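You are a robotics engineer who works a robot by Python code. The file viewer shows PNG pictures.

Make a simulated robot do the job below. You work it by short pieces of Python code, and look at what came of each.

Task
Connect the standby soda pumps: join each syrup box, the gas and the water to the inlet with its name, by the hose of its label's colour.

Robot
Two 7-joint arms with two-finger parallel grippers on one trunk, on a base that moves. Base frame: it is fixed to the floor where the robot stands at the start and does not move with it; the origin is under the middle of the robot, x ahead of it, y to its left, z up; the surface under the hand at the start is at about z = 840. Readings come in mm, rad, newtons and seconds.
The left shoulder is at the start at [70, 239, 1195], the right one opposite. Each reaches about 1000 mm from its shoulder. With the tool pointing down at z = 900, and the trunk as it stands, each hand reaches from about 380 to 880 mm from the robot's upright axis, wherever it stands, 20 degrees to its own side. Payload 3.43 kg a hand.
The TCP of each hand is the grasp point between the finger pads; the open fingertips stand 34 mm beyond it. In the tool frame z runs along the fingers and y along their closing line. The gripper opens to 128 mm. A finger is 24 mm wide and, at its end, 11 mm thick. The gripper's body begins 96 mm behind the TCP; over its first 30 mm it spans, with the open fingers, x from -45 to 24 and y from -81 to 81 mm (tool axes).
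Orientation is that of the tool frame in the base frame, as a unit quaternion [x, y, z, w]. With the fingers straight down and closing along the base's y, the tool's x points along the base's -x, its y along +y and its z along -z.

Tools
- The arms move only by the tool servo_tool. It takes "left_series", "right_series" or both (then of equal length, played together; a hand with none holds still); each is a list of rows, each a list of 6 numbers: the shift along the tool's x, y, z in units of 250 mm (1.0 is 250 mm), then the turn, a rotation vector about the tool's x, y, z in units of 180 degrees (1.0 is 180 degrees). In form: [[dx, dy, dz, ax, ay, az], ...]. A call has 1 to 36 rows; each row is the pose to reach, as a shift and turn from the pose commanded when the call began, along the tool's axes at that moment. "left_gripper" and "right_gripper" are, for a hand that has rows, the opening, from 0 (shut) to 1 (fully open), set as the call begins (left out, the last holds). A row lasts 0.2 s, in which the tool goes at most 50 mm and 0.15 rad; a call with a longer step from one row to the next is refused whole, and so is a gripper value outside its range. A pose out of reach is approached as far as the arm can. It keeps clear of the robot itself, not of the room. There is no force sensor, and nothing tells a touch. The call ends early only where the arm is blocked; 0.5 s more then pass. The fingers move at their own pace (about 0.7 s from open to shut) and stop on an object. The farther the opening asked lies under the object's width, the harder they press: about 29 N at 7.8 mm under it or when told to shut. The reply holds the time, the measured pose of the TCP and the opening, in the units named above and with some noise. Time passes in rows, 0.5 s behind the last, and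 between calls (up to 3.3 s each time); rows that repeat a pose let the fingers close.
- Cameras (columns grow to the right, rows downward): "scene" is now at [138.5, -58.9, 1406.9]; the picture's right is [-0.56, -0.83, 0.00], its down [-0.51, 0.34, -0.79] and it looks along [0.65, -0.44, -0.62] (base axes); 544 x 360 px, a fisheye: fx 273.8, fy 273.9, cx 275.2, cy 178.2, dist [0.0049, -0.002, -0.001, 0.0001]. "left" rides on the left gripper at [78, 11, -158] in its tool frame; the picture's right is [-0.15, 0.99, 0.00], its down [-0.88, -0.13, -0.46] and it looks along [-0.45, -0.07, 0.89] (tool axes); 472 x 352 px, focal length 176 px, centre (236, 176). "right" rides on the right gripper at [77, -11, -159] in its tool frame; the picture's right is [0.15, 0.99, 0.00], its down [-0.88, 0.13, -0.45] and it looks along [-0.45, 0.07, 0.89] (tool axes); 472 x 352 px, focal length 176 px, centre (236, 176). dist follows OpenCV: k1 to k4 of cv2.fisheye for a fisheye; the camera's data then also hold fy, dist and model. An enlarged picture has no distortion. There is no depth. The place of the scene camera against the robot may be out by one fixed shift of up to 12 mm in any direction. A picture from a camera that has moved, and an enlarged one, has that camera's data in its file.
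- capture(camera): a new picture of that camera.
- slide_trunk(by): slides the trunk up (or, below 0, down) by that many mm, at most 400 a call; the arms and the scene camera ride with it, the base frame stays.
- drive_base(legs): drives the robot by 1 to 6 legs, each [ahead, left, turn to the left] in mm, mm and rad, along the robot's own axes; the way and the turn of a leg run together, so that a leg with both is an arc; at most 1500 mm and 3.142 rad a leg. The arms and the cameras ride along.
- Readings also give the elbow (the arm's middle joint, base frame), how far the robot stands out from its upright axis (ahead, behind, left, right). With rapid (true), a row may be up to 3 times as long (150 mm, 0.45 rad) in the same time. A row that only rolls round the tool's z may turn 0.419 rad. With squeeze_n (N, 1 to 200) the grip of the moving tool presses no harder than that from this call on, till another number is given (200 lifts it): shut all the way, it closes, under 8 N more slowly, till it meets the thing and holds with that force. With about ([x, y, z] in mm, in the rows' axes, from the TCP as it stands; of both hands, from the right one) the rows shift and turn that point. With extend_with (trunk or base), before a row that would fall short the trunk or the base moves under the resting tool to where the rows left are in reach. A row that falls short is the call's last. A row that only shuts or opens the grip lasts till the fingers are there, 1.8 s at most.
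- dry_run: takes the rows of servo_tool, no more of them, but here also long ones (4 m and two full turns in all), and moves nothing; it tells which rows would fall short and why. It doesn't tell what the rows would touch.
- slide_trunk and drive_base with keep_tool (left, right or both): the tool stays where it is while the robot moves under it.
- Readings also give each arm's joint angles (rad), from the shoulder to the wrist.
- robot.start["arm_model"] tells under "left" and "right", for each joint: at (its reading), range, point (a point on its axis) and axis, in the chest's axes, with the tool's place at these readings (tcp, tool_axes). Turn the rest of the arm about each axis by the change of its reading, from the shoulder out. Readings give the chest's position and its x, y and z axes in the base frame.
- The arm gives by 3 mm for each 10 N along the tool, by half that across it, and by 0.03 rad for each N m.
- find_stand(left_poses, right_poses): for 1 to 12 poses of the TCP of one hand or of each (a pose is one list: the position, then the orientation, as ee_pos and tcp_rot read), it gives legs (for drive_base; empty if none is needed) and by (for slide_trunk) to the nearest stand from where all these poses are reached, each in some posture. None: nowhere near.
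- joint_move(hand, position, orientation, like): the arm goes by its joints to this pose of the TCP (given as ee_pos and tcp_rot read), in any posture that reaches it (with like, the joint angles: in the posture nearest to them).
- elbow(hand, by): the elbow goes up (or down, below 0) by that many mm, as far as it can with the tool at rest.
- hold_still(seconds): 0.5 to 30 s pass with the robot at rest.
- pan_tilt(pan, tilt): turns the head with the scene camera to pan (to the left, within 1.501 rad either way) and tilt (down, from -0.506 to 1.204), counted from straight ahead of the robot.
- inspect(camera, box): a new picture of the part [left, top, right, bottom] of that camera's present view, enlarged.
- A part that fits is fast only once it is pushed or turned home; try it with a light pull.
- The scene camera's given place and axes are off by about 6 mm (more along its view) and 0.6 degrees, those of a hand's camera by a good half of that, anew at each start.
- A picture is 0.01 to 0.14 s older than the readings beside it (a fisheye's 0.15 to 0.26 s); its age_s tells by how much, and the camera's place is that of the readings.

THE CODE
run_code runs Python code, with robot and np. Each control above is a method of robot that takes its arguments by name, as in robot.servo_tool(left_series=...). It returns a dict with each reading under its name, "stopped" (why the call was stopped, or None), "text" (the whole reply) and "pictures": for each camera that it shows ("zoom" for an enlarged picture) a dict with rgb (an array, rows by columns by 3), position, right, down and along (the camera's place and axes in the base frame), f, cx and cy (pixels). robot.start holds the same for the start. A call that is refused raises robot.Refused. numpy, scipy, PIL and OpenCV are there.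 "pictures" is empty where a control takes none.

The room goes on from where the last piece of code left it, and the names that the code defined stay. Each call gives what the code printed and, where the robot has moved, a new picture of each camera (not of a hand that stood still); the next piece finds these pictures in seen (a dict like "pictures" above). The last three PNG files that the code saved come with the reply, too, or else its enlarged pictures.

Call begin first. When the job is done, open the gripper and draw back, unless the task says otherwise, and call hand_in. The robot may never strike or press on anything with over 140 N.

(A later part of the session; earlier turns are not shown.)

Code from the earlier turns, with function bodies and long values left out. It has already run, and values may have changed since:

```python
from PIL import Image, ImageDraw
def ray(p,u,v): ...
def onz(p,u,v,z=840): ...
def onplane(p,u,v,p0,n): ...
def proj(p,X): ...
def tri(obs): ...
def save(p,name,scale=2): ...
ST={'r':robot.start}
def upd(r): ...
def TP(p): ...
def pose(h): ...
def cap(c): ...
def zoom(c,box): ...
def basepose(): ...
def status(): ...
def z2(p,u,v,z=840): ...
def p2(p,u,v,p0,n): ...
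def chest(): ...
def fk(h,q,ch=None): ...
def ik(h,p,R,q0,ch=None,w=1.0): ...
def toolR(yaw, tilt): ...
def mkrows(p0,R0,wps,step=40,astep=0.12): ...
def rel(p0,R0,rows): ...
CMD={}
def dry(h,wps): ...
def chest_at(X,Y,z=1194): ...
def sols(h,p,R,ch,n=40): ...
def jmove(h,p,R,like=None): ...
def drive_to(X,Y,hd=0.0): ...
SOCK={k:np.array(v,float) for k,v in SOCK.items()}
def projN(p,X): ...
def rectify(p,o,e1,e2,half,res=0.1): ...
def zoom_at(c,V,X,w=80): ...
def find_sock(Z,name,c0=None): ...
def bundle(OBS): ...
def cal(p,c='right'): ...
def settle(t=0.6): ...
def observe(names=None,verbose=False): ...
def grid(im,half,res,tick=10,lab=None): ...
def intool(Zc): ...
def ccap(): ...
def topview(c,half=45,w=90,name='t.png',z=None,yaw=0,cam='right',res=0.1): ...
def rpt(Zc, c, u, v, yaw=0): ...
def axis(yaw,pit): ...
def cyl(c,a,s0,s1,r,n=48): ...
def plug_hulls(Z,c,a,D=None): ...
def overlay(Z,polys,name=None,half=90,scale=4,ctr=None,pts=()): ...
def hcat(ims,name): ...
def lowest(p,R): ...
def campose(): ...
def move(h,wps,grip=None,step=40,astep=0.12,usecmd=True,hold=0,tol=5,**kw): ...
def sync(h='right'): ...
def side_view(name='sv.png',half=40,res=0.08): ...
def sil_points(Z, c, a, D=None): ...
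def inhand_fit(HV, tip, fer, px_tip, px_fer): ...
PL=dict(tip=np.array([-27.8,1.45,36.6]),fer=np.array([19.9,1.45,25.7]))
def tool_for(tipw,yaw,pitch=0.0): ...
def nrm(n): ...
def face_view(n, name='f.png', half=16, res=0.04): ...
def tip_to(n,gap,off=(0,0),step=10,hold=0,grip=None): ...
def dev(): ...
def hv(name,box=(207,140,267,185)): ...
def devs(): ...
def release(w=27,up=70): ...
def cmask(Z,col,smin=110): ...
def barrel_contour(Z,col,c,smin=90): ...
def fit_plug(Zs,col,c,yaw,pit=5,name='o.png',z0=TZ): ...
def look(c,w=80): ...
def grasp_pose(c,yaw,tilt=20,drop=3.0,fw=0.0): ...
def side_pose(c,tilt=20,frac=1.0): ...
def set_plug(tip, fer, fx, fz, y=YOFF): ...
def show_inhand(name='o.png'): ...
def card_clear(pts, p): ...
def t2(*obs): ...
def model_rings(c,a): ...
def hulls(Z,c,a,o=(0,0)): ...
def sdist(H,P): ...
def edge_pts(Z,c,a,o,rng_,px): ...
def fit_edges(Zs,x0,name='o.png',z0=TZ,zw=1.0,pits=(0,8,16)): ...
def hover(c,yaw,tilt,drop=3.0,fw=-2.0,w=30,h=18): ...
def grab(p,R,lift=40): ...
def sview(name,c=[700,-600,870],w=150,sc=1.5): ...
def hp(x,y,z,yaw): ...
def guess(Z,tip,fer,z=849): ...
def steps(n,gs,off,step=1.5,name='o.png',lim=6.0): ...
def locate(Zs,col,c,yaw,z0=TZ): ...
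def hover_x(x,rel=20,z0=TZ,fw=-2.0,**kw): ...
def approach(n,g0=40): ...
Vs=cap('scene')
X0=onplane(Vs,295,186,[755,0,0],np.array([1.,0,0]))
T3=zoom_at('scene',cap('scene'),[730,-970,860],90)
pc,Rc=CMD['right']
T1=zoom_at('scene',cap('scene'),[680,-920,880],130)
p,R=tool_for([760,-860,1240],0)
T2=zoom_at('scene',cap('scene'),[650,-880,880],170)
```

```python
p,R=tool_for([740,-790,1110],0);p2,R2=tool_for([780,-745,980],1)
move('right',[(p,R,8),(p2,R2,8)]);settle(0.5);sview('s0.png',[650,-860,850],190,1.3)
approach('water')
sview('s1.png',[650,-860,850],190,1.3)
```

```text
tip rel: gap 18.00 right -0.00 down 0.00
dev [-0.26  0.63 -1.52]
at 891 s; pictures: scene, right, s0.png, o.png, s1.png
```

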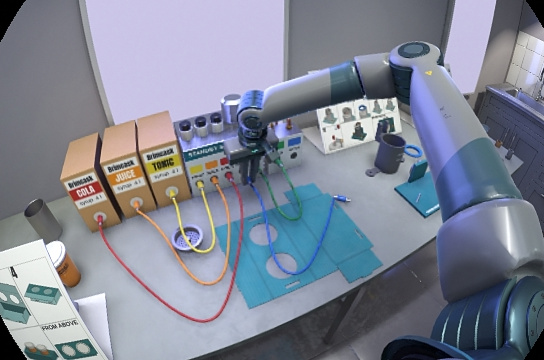

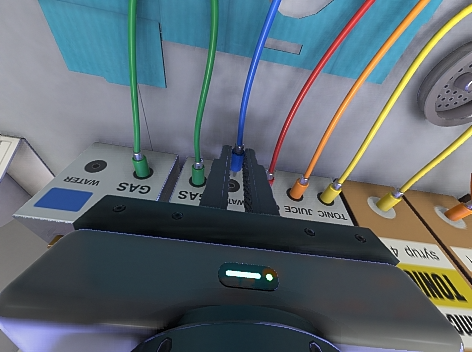

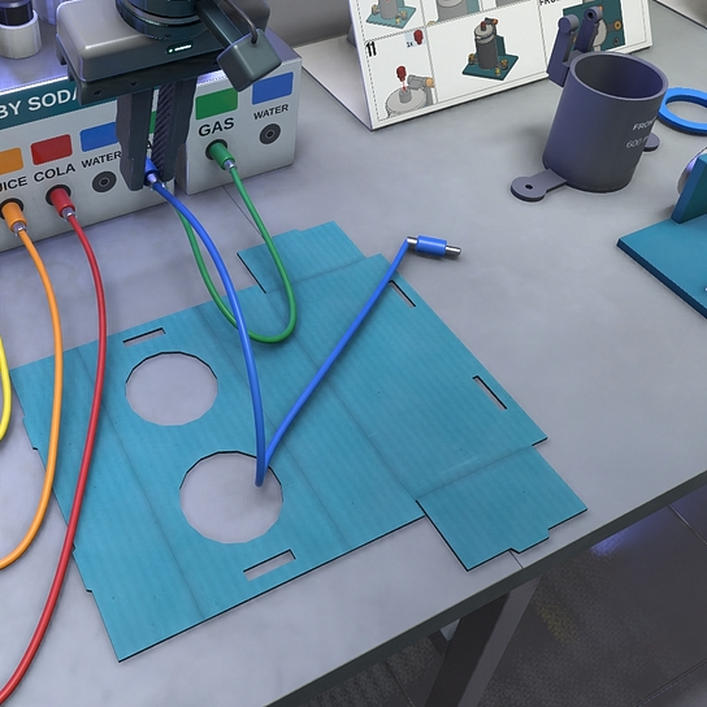

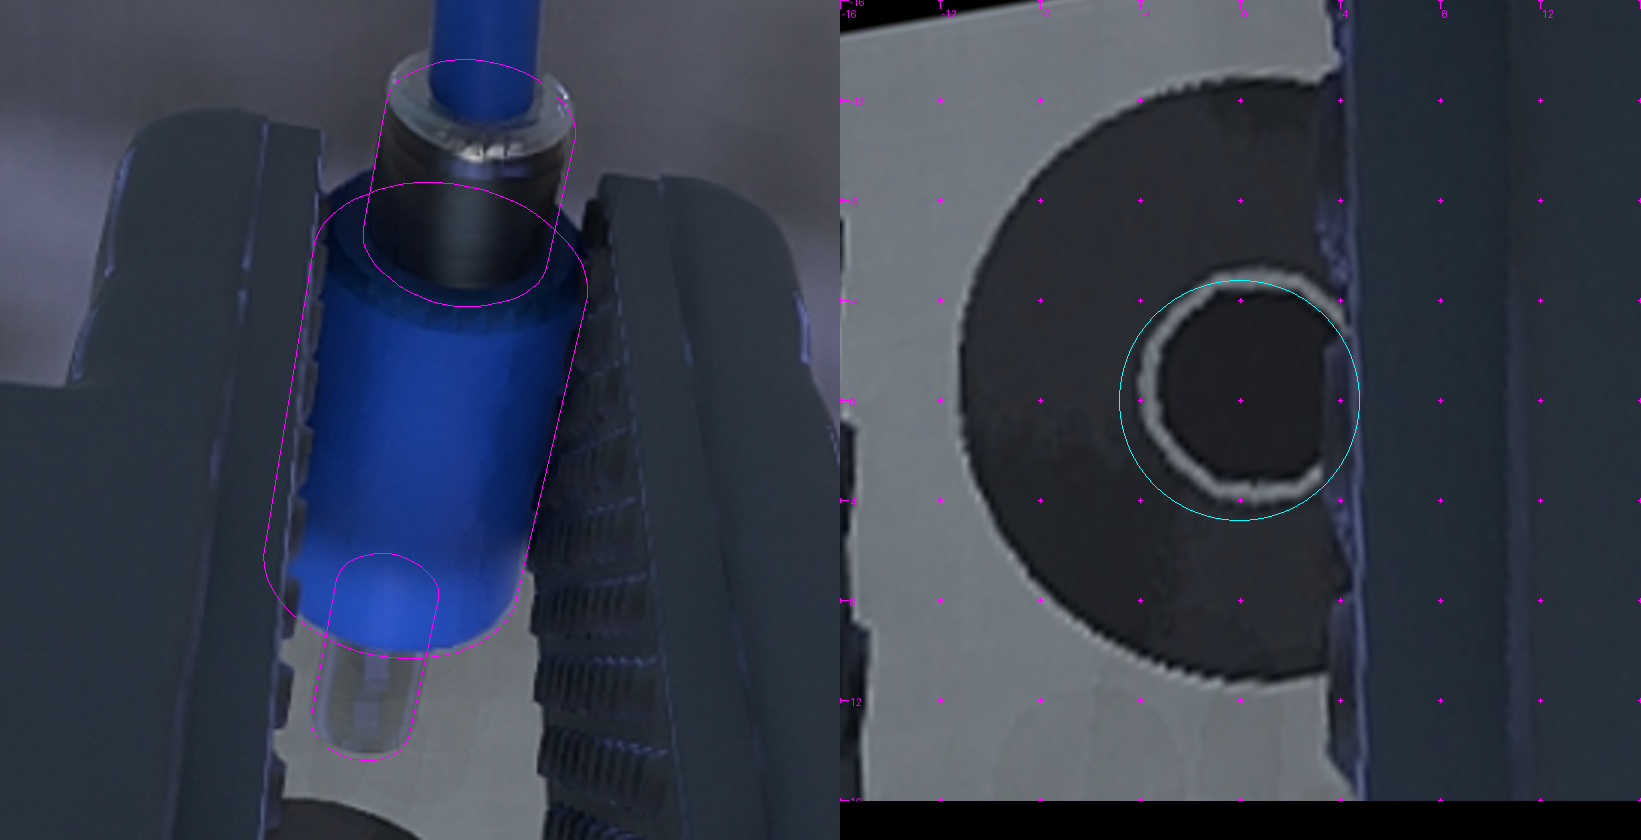

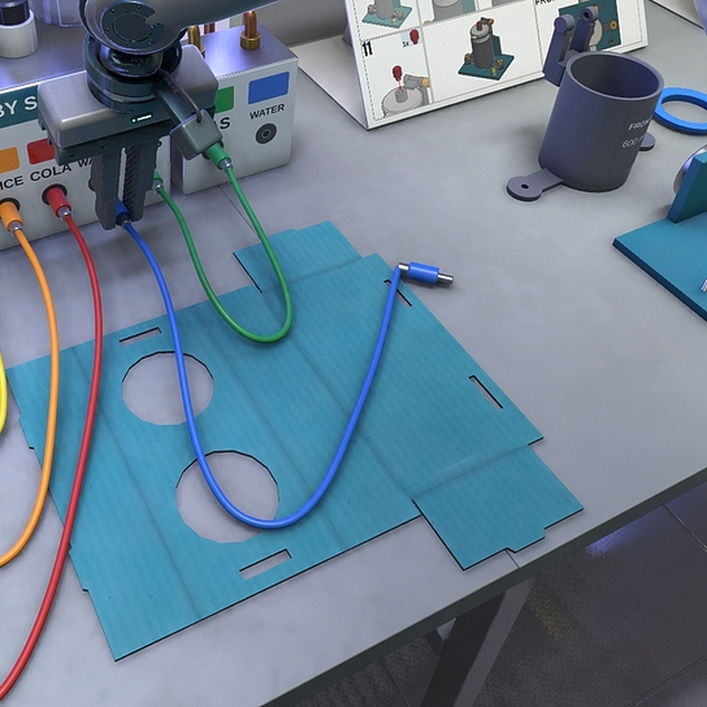

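```python
off=(0.7,-1.8)
steps('water',[2,-2,-5],off)
```

```text
2 dev [ 0.27  0.76 -1.49] depth -1.7 14.5
-2 dev [ 0.05  1.18 -0.83] depth 2.1 14.5
-5 dev [-1.26  1.28 -0.08] depth 3.7 14.5
at 895 s; pictures: scene, right, o.png
```

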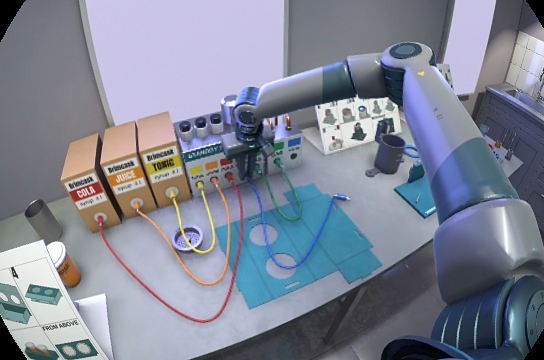

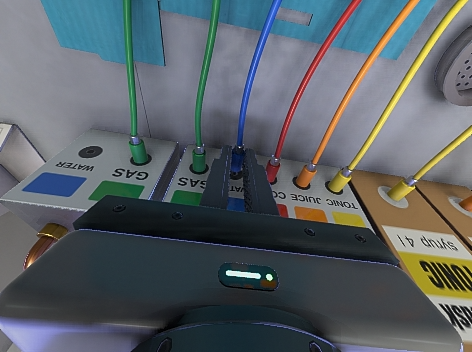

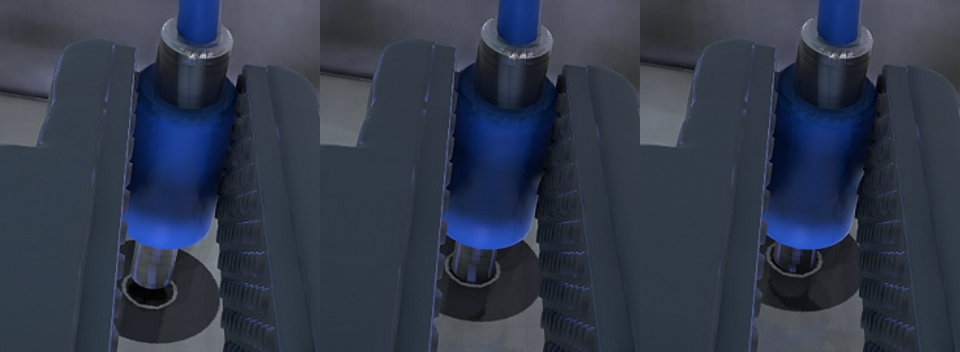

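```python
off=(1.0,-2.5)
steps('water',[-8,-11,-13.5,-16,-18,-11.3,-13.2],off,step=1.2,name='o3.png')
im=Image.open('o3.png');im.resize((int(im.width*.75),264)).save('o4.png')
```

```text
-8 dev [-0.78  0.98 -1.57] depth 7.2 14.5
-11 dev [-2.75  0.33 -0.96] depth 8.3 14.5
-13.5 dev [-4.15  1.02 -1.09] depth 9.3 14.5
-16 dev [-1.84  1.21 -0.63] depth 14.2 14.5
-18 dev [-3.61  1.2  -0.54] depth 14.4 14.5
-11.3 dev [ 2.52  1.28 -1.53] depth 13.8 14.5
-13.2 dev [ 0.79  0.68 -1.88] depth 14.0 14.5
at 905 s; pictures: scene, right, o4.png
```

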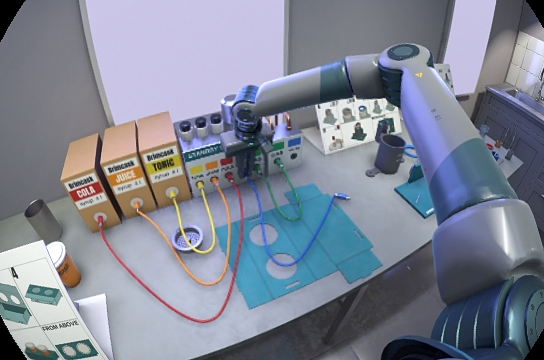

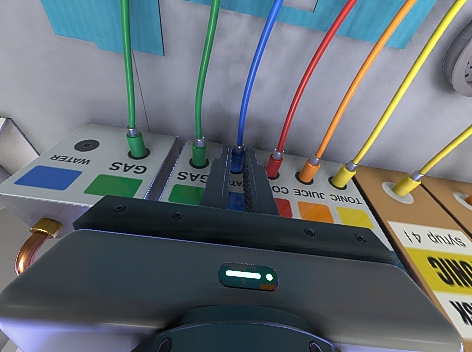

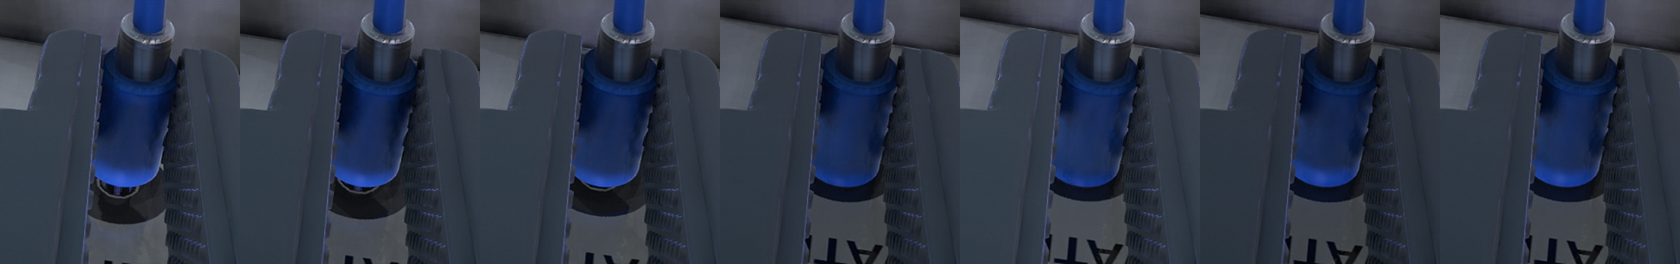

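```python
tip_to('water',-13.9,(0.6,-1.8),step=1)
release(w=25);sync()
Z=look(SOCK['water']+[-15,0,0]);save(Z,'h0.png',1.2)
c=onz(cap('scene'),342,198,849);print(c)
w1=[([740,-850,1030],toolR(-10,12),20),([c[0]+15,c[1]+10,1000],toolR(-25,12),20)]
w2=[([c[0]+5,c[1]+15,990],toolR(-100,18),20)]
print(dry('right',w1+w2))
move('right',w1,grip=30);sync();Za=look(c,80)
move('right',w2);sync();Zb=look(c,80);Zw=look(c,160);save(Zw,'w.png',1.5)
x=locate([Za,Zb],'blue',c,-125);status()
```

```text
[ 668.74 -976.53  849.  ]
every row is in reach
plug [ 678.43 -987.73  850.97  -44.69   18.15] rms 1.84
plug [ 678.62 -985.75  851.39  -45.08   18.08   -0.75    0.44   -0.14   -0.62] cost 0.117
left [ 655.42 -109.01 1346.7 ] x [-1.0, -0.003, -0.0] z [0.0, -0.002, -1.0] w 127.9 q [2.485, 0.806, -1.986, 1.337, -1.035, 1.974, -2.639] elb [ 367.09    9.63 1436.7 ]
right [ 674.46 -959.13  988.4 ] x [0.168, 0.937, -0.307] z [-0.051, -0.303, -0.952] w 29.5 q [2.018, 0.969, -2.138, 1.817, 1.585, -1.58, 2.534] elb [  423.89 -1093.12  1289.7 ]
base [106.71, -516.087, 0.009] chest z 1192.1 t 917.8
at 918 s; pictures: scene, right, h0.png, w.png, fit.png
```

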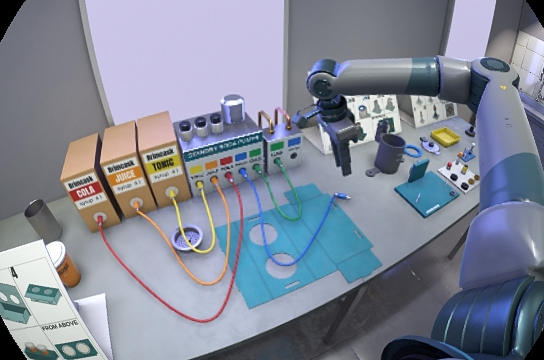

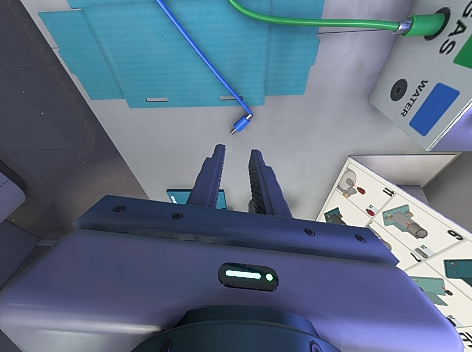

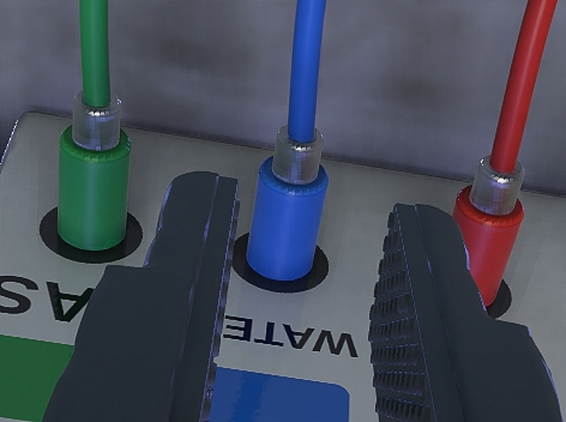

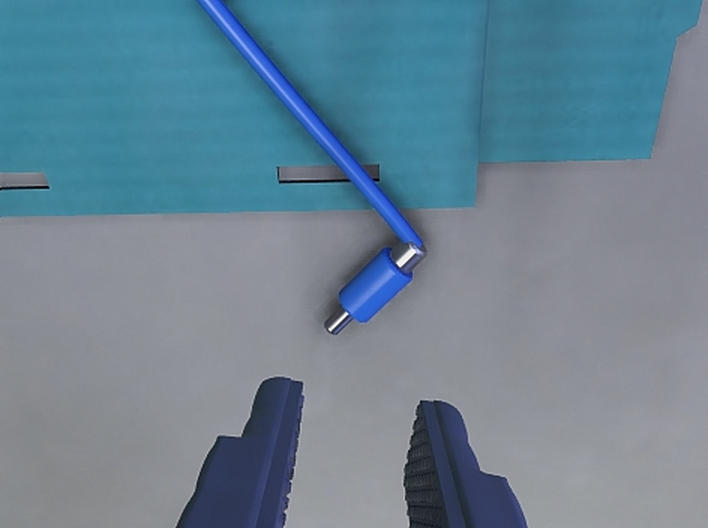

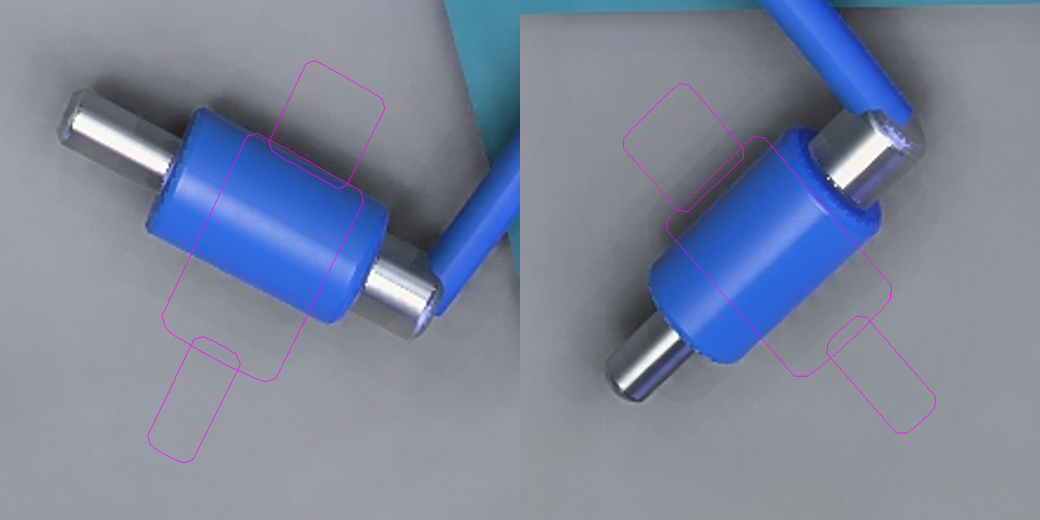

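```python
x0=guess(Zw,(331/1.5,328/1.5),(418/1.5,247/1.5),848);print(x0)
x=fit_edges([Za,Zb],x0,name='fit.png',pits=(0,8))
p,R=grasp_pose(x[:3],x[3],20)
for Y in (-516,-400,-300,-220):
    ch=chest_at(106,Y,1192)
    q,e=ik('right',p,R,np.array(ST['r']['right_joint angles']),ch,w=0.5);print(Y,q,round(e,1),fk('right',q,ch)[2][3].round())
print(dry('right',[(p+[0,0,100],R),(p,R)]))
```

```text
[ 676.6  -985.93  848.   -134.88    0.  ]
plug [ 676.24 -983.53  848.75 -135.48    3.74   -1.36   -0.56    0.35    1.38] cost 0.1
-516 [ 1.78  0.87 -2.18  1.54  1.67 -1.48  2.98] 0.0 [  469. -1063.  1237.]
-400 [ 1.77  0.98 -2.2   1.36  1.64 -1.47  2.7 ] 0.0 [ 434. -978. 1228.]
-300 [ 1.73  1.01 -2.19  1.1   1.64 -1.44  2.42] 0.0 [ 425. -885. 1215.]
-220 [ 1.63  0.97 -2.15  0.75  1.69 -1.43  2.14] 0.0 [ 440. -795. 1193.]
every row is in reach
at 918 s; pictures: scene, fit.png
```

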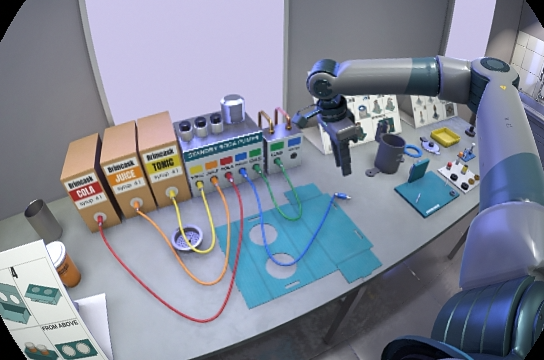

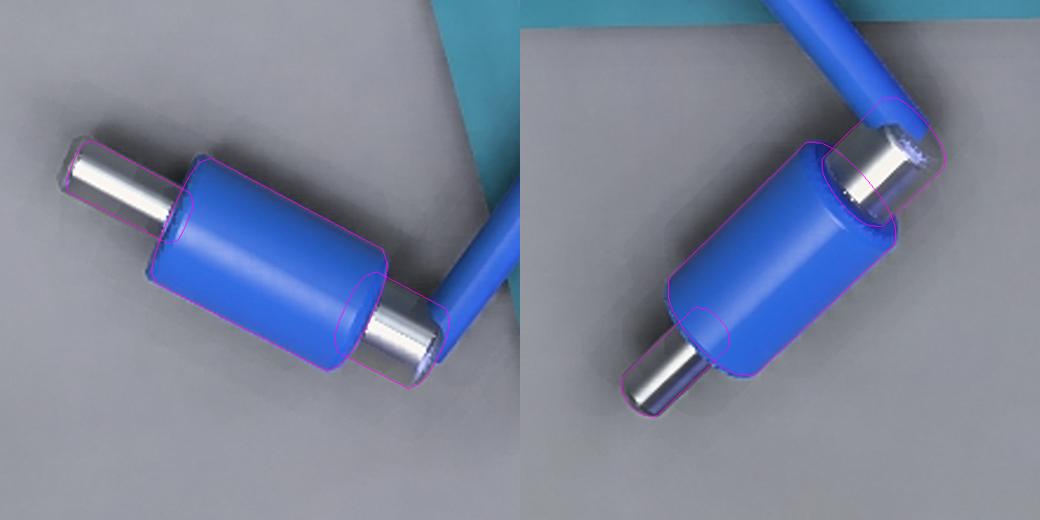

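```python
drive_to(106,-415);sync()
x[:3]=[675.7,-984.7,848.0];x[4]=0.5
p,R=hover_x(x,rel=19,fw=-1.5,w=28);status()
```

```text
lowest 841.0
dev [-0.16 -0.1  -0.33]
left [ 653.31   -8.7  1346.5 ] x [-1.0, -0.003, 0.0] z [0.0, 0.0, -1.0] w 127.9 q [2.485, 0.81, -1.986, 1.344, -1.035, 1.972, -2.637] elb [ 370.02  113.67 1438.1 ]
right [ 683.94 -975.52  894.7 ] x [0.674, 0.66, -0.333] z [-0.237, -0.234, -0.943] w 28.2 q [1.785, 1.005, -2.133, 1.417, 1.613, -1.527, 2.751] elb [  426.41 -1003.17  1232.2 ]
base [97.136, -418.67, 0.013] chest z 1193.6 t 925.8
at 926 s; pictures: scene, right, left, t.png
```

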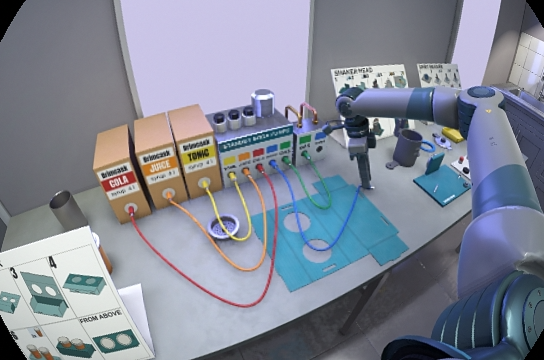

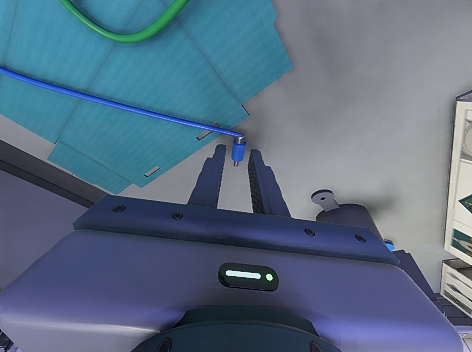

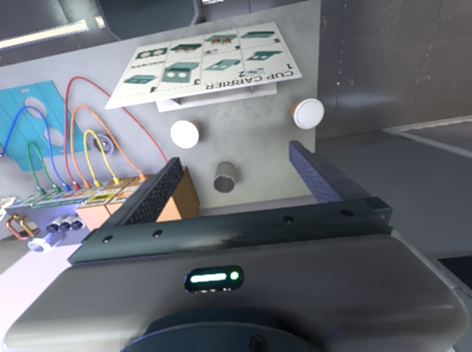

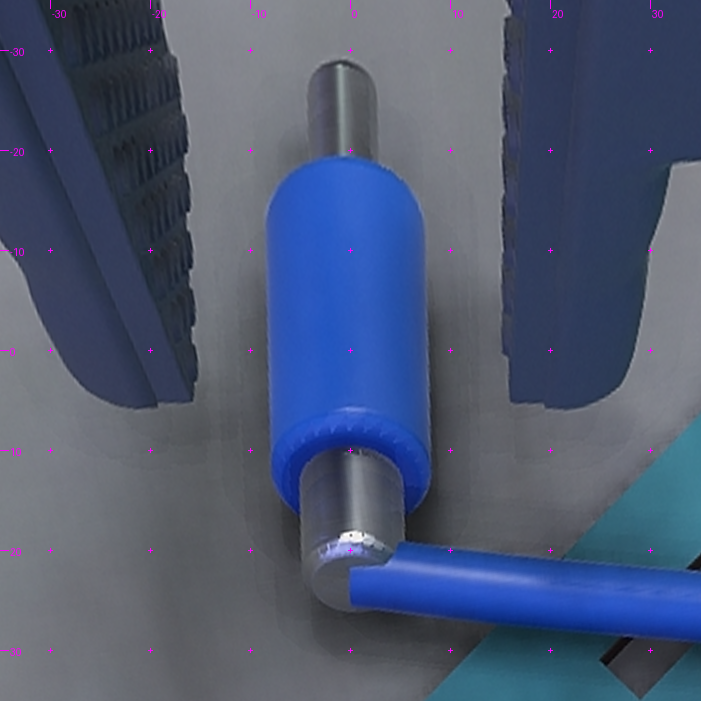

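```python
grab(p+[0,0,0.4],R,70)
pc,Rc=CMD['right']
p,R=side_pose([660,-800,1080])
wp=[([690,-930,1020],toolR(-60,20),15),([680,-880,1070],toolR(10,20),15),(p,R,15)]
print(dry('right',wp))
move('right',wp,astep=0.08)
SV,I=side_view();print(SV['position'])
```

```text
dev [-0.16 -0.1  -0.33] [ 0.18 -1.91 -0.57]
width 14.6
right hand would fall short: row 16 (row 16: joint 3, 7 at its end (1 is at the shoulder); short by 8.0 mm and 2.845 rad; another posture of the arm reaches the last pose; with extend_with the robot looks for a place from which the rows are in reach)
[ -2.51 626.03  36.56]
at 943 s; pictures: scene, right, h1.png, sv.png
```

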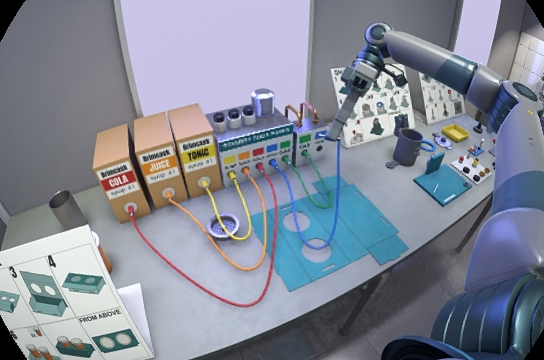

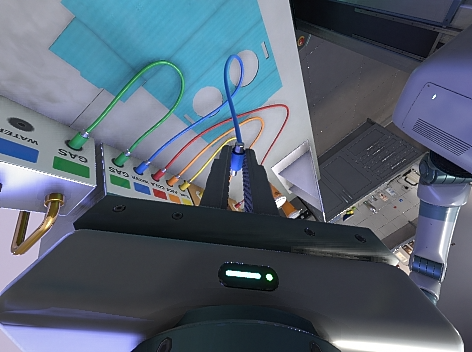

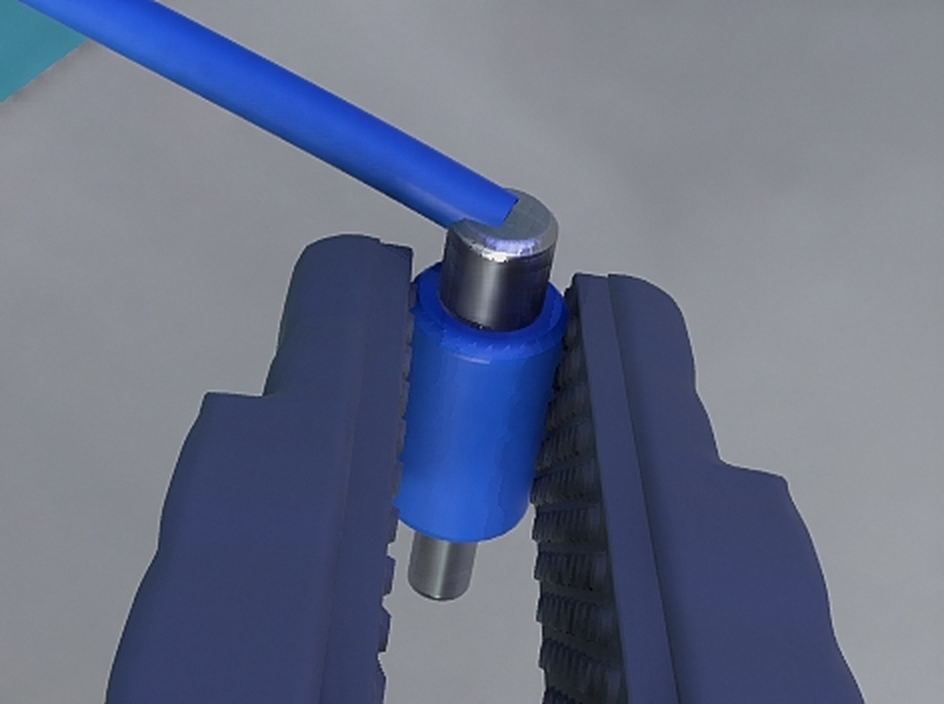

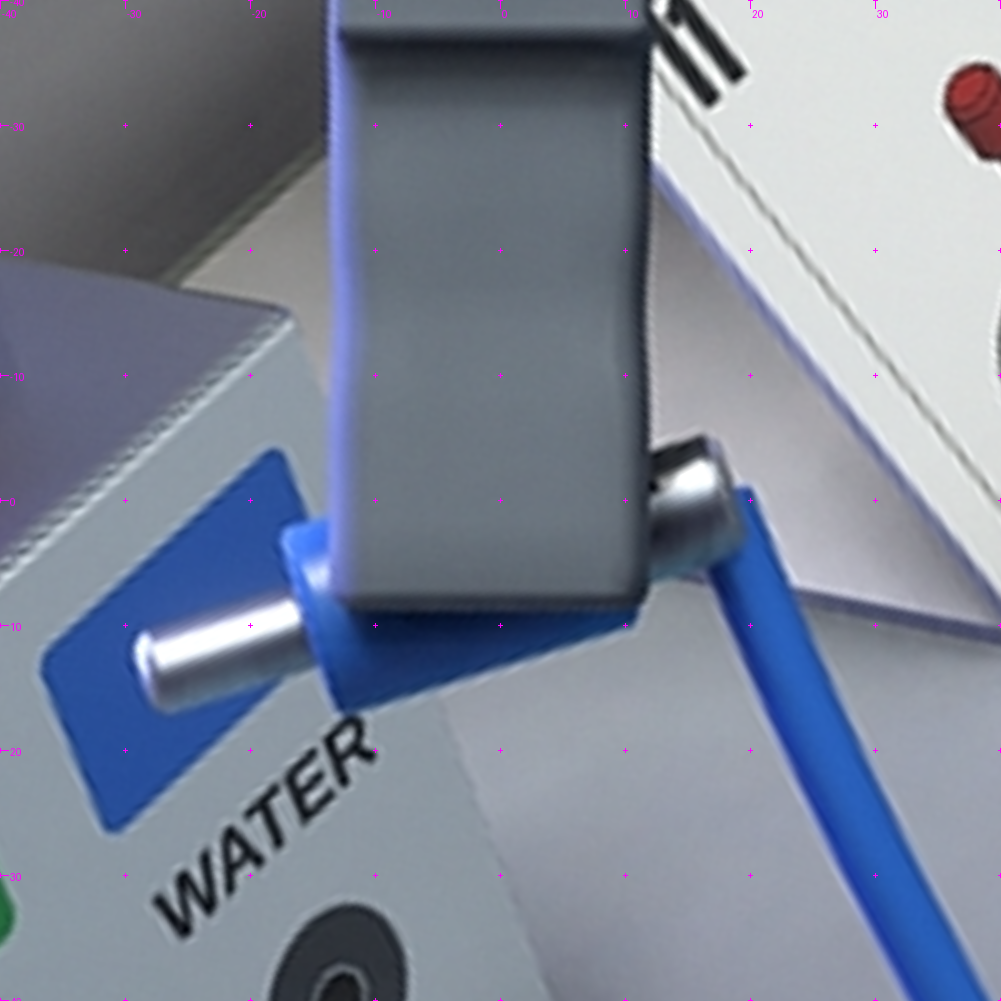

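```python
set_plug((-28.3,13.9),(18.4,-0.4),-0.85,9.0);PL['tip'][1]=1.8
p1,R1=tool_for([740,-900,1020],15);p,R=tool_for([800,-920,960],0.9)
wp=[(p1,R1,15),(p,R,12)]
print(dry('right',wp+[tool_for(SOCK['water_s']+[18,0,0],0.9)]))
move('right',wp,astep=0.08)
approach('water_s');status()
```

```text
len 48.840352169082486 tilt 17.02510414591262 {'tip': array([-27.45,   1.45,  39.  ]), 'fer': array([19.25,  1.45, 24.7 ])}
face ahead of finger corner 2.7368812832190024
every row is in reach
tip rel: gap 18.00 right -0.00 down 0.00
dev [-0.62 -0.7   0.65]
left [ 653.31   -8.7  1346.5 ] x [-1.0, -0.003, 0.0] z [0.0, 0.0, -1.0] w 127.9 q [2.489, 0.805, -1.986, 1.332, -1.035, 1.979, -2.641] elb [ 368.31  112.59 1434.6 ]
right [ 808.59 -922.51  918.9 ] x [-0.956, -0.008, -0.292] z [0.292, 0.008, -0.956] w 14.5 q [1.812, 1.028, -2.075, 1.429, 1.625, -1.016, 0.396] elb [  417.01 -1006.07  1232.3 ]
base [97.136, -418.67, 0.013] chest z 1189.0 t 952.6
at 953 s; pictures: scene, right, o.png
```

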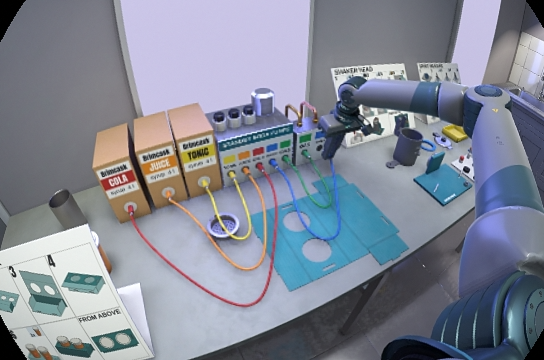

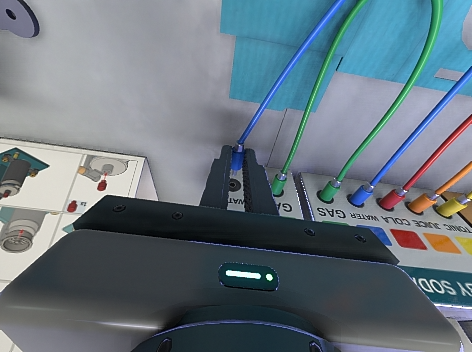

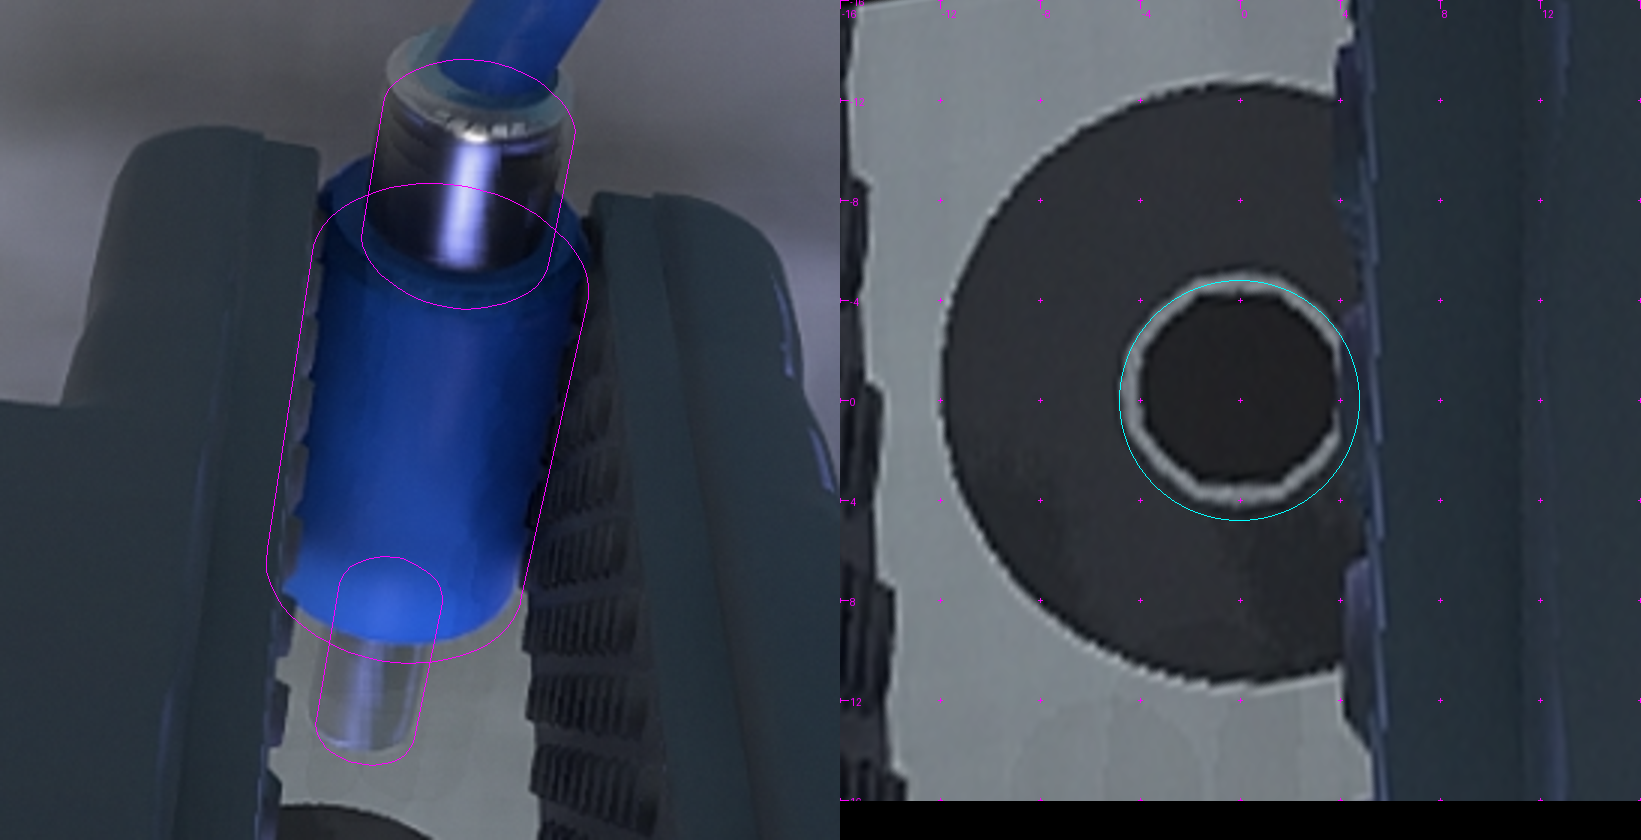

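```python
off=(-0.2,-1.7)
steps('water_s',[2,-2,-5],off)
```

```text
2 dev [-1.84 -0.46  1.09] depth -3.8 14.5
-2 dev [-1.89  0.27  0.03] depth 0.1 14.5
-5 dev [-2.62  0.21  0.06] depth 2.4 14.5
at 957 s; pictures: scene, right, o.png
```

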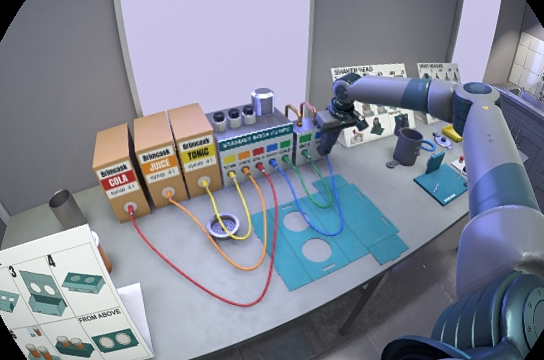

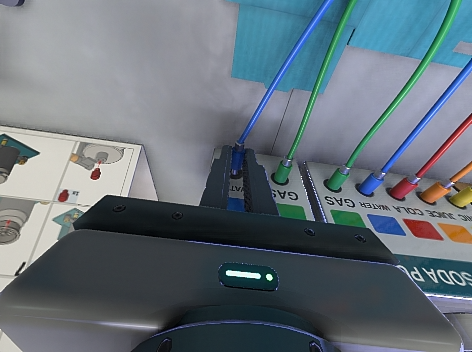

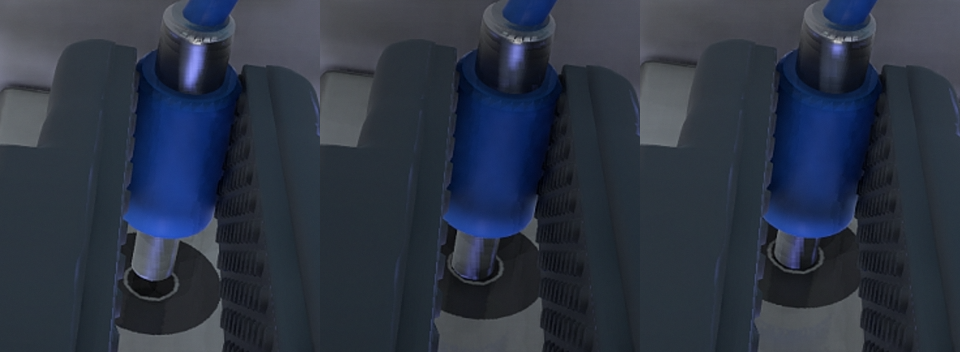

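```python
off=(-0.2,-1.1)
steps('water_s',[-9,-12,-14.5,-17,-19.3,-12.8,-14.8],off,step=1.2,name='o3.png',lim=7.5)
im=Image.open('o3.png');im.resize((int(im.width*.75),264)).save('o4.png')
```

```text
-9 dev [-1.98  0.43  0.75] depth 7.0 14.5
-12 dev [-4.36 -0.1   1.65] depth 7.6 14.5
OFF by [-4.9   1.11  1.69] 0.79
-14.5 dev [-4.9   0.96  1.18] depth 9.6 14.5
OFF by [-5.35  0.07  1.89] 1.09
-17 dev [-5.06 -0.1   1.11] depth 11.9 14.5
OFF by [-5.11 -0.35  0.79] 1.17
-19.3 dev [-7.1   0.46  0.46] depth 12.2 14.4
-12.8 dev [-0.05  0.62  0.67] depth 12.7 14.4
-14.8 dev [-1.84  0.46  1.36] depth 13.0 14.4
at 968 s; pictures: scene, right, o4.png
```

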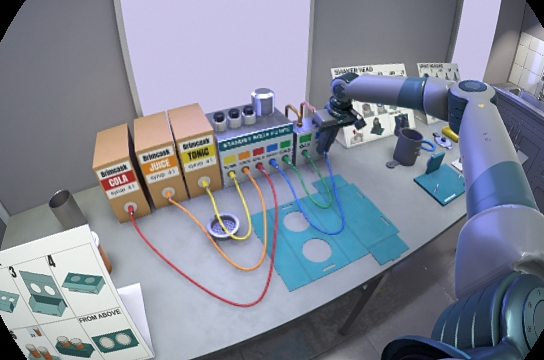

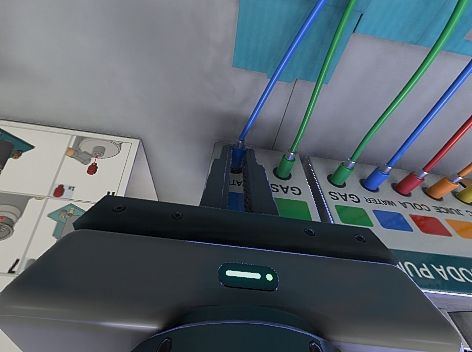

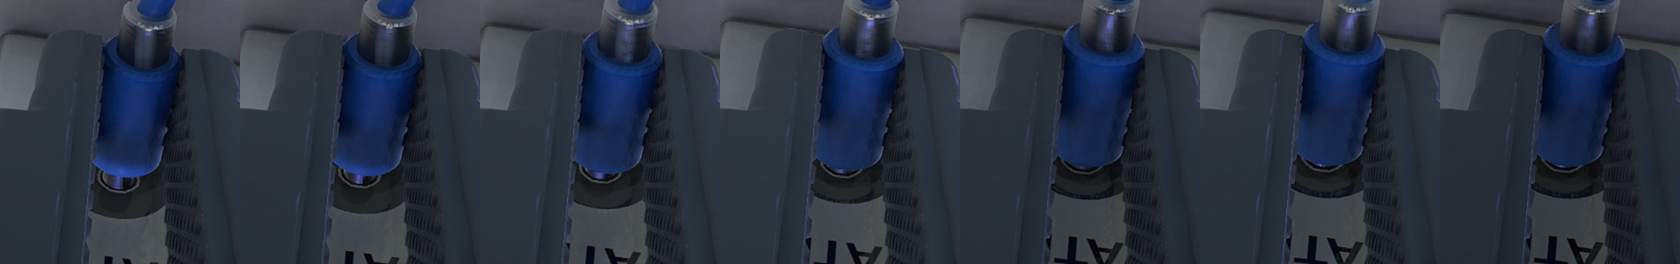

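```python
def snap(): return Image.fromarray(zoom('right',[202,130,272,182])['rgb'])
ims=[snap()]
tip_to('water_s',-14.0,(-0.4,-1.6),step=1)
tip_to('water_s',-14.0,(-0.4,-1.6),grip=21,hold=2);settle(0.5);ims.append(snap());print(dev())
off=(-0.4,2.2)
tip_to('water_s',-7.5,off,step=2);settle(0.5);ims.append(snap());print(dev())
hcat(ims,'o.png')
```

```text
[-0.93 -0.03  0.87]
[-1.89 -0.83  0.89]
at 971 s; pictures: scene, right, o.png
```

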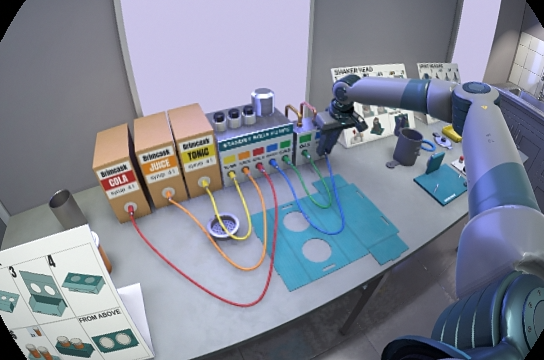

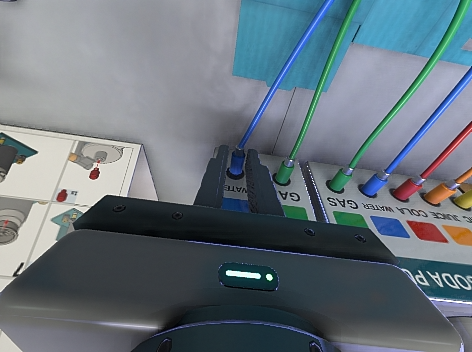

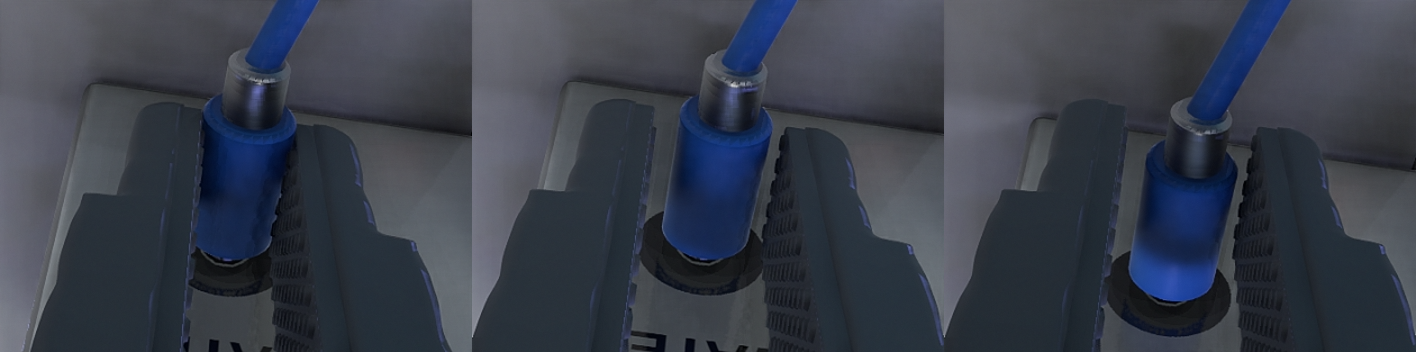

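```python
off=(-0.6,2.2)
tip_to('water_s',-7.5,off,grip=0,hold=4)
steps('water_s',[-7.5,-10,-12.5,-14.5,-16.5],off,step=1.0,name='o3.png',lim=8)
```

```text
-7.5 dev [-2.03 -0.95  0.61] depth 5.5 14.6
-10 dev [-3.67 -0.49  1.56] depth 6.3 14.6
OFF by [-4.89 -1.42 -0.61] 0.32
-12.5 dev [-4.95 -0.91  0.84] depth 7.5 14.6
OFF by [-6.91 -1.35  0.89] 0.32
-14.5 dev [-6.2  -1.53  1.21] depth 8.3 14.6
OFF by [-8.4  -1.38  0.99] 0.7
-16.5 dev [-7.98 -0.29  1.5 ] depth 8.5 14.6
at 979 s; pictures: scene, right, o3.png
```

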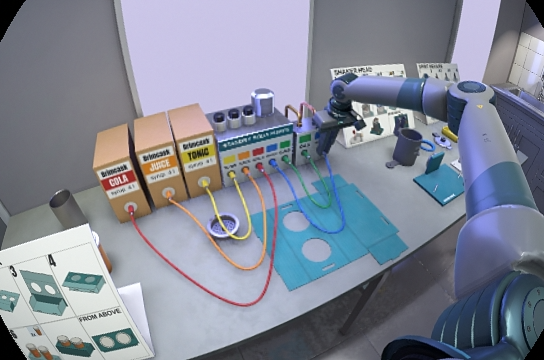

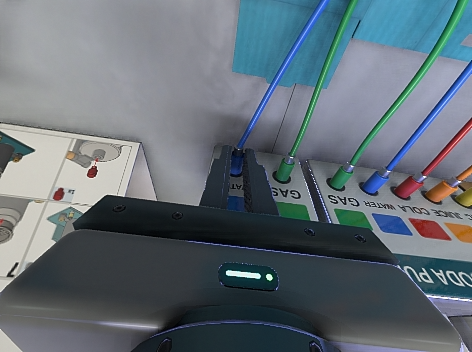

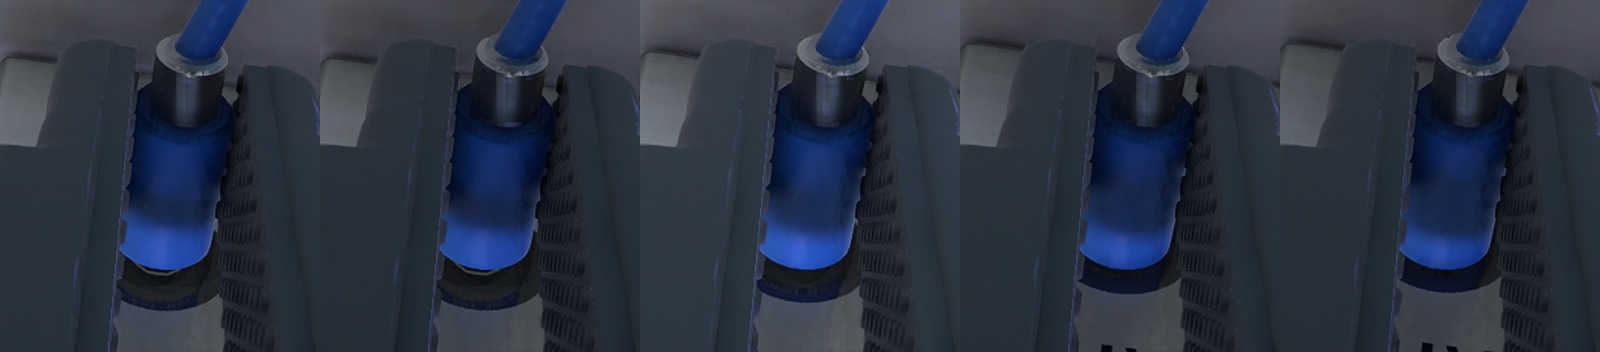

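```python
steps('water_s',[-10.3,-7.8,-10.2],off,step=1.2,name='o3.png',lim=8)
release();sync()
Z=look(SOCK['water_s']+[-15,0,0]);save(Z,'h0.png',1.5)
```

```text
-10.3 dev [-2.14 -0.13  1.83] depth 8.2 14.6
-7.8 dev [1.35 0.22 1.02] depth 9.2 14.6
-10.2 dev [-1.04  0.19  1.04] depth 9.2 14.6
at 987 s; pictures: scene, right, o3.png, h0.png
```

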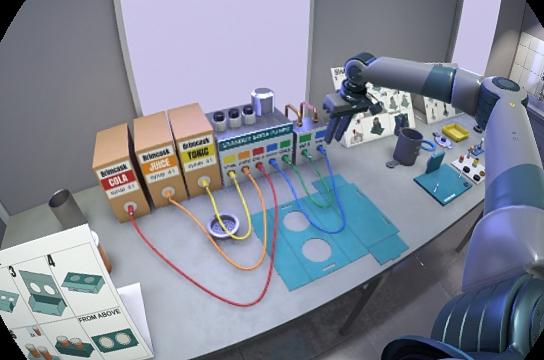

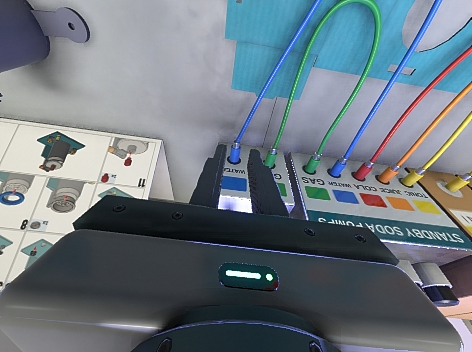

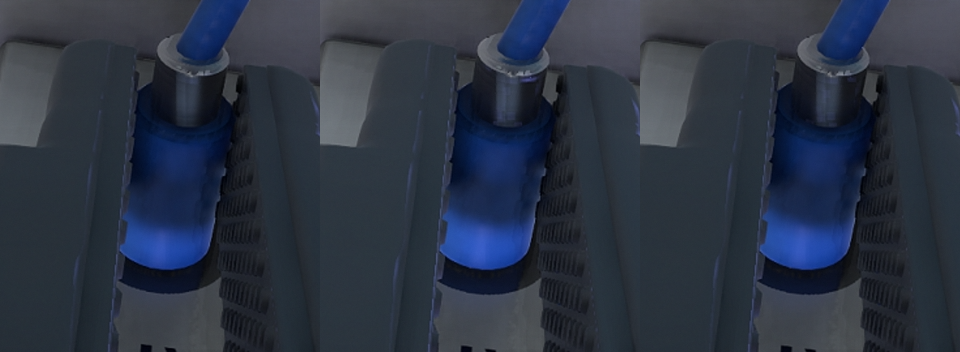

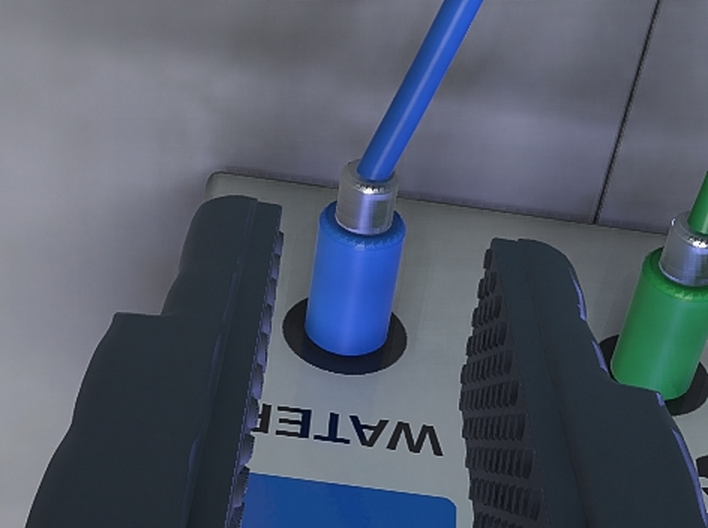

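```python
tiles={}
for Y,ns in [(-880,['water_s','gas_s']),(-700,['gas','water','cola','juice','tonic']),(-500,['tonic_b','juice_b']),(-360,['cola_b'])]:
    if Y==-880: move('right',[([790,-900,1160],toolR(0,5),20)],grip=128)
    wp=[([815,Y,1160],toolR(0,0),20)]
    t=dry('right',wp)
    if 'every row' not in t: print(Y,t);continue
    move('right',wp);sync()
    for n in ns:
        Z=look(SOCK[n]+[-12,0,0],70);a=nrm(n)
        im=rectify(Z,SOCK[n]-12*a,[a[1],-a[0],0],-a,(16,30),0.1);I=grid(im,(16,30),0.1,100);d=ImageDraw.Draw(I)
        d.line([(0,180),(40,180)],fill=(0,255,255));d.line([(0,435),(40,435)],fill=(0,255,255));d.text((5,580),n,fill=(255,255,0));tiles[n]=I
hcat([tiles[n] for n in ['cola_b','juice_b','tonic_b','tonic','juice'] if n in tiles],'o1.png')
hcat([tiles[n] for n in ['cola','water','gas','gas_s','water_s'] if n in tiles],'o2.png')
```

```text
at 1001 s; pictures: scene, right, o1.png, o2.png
```

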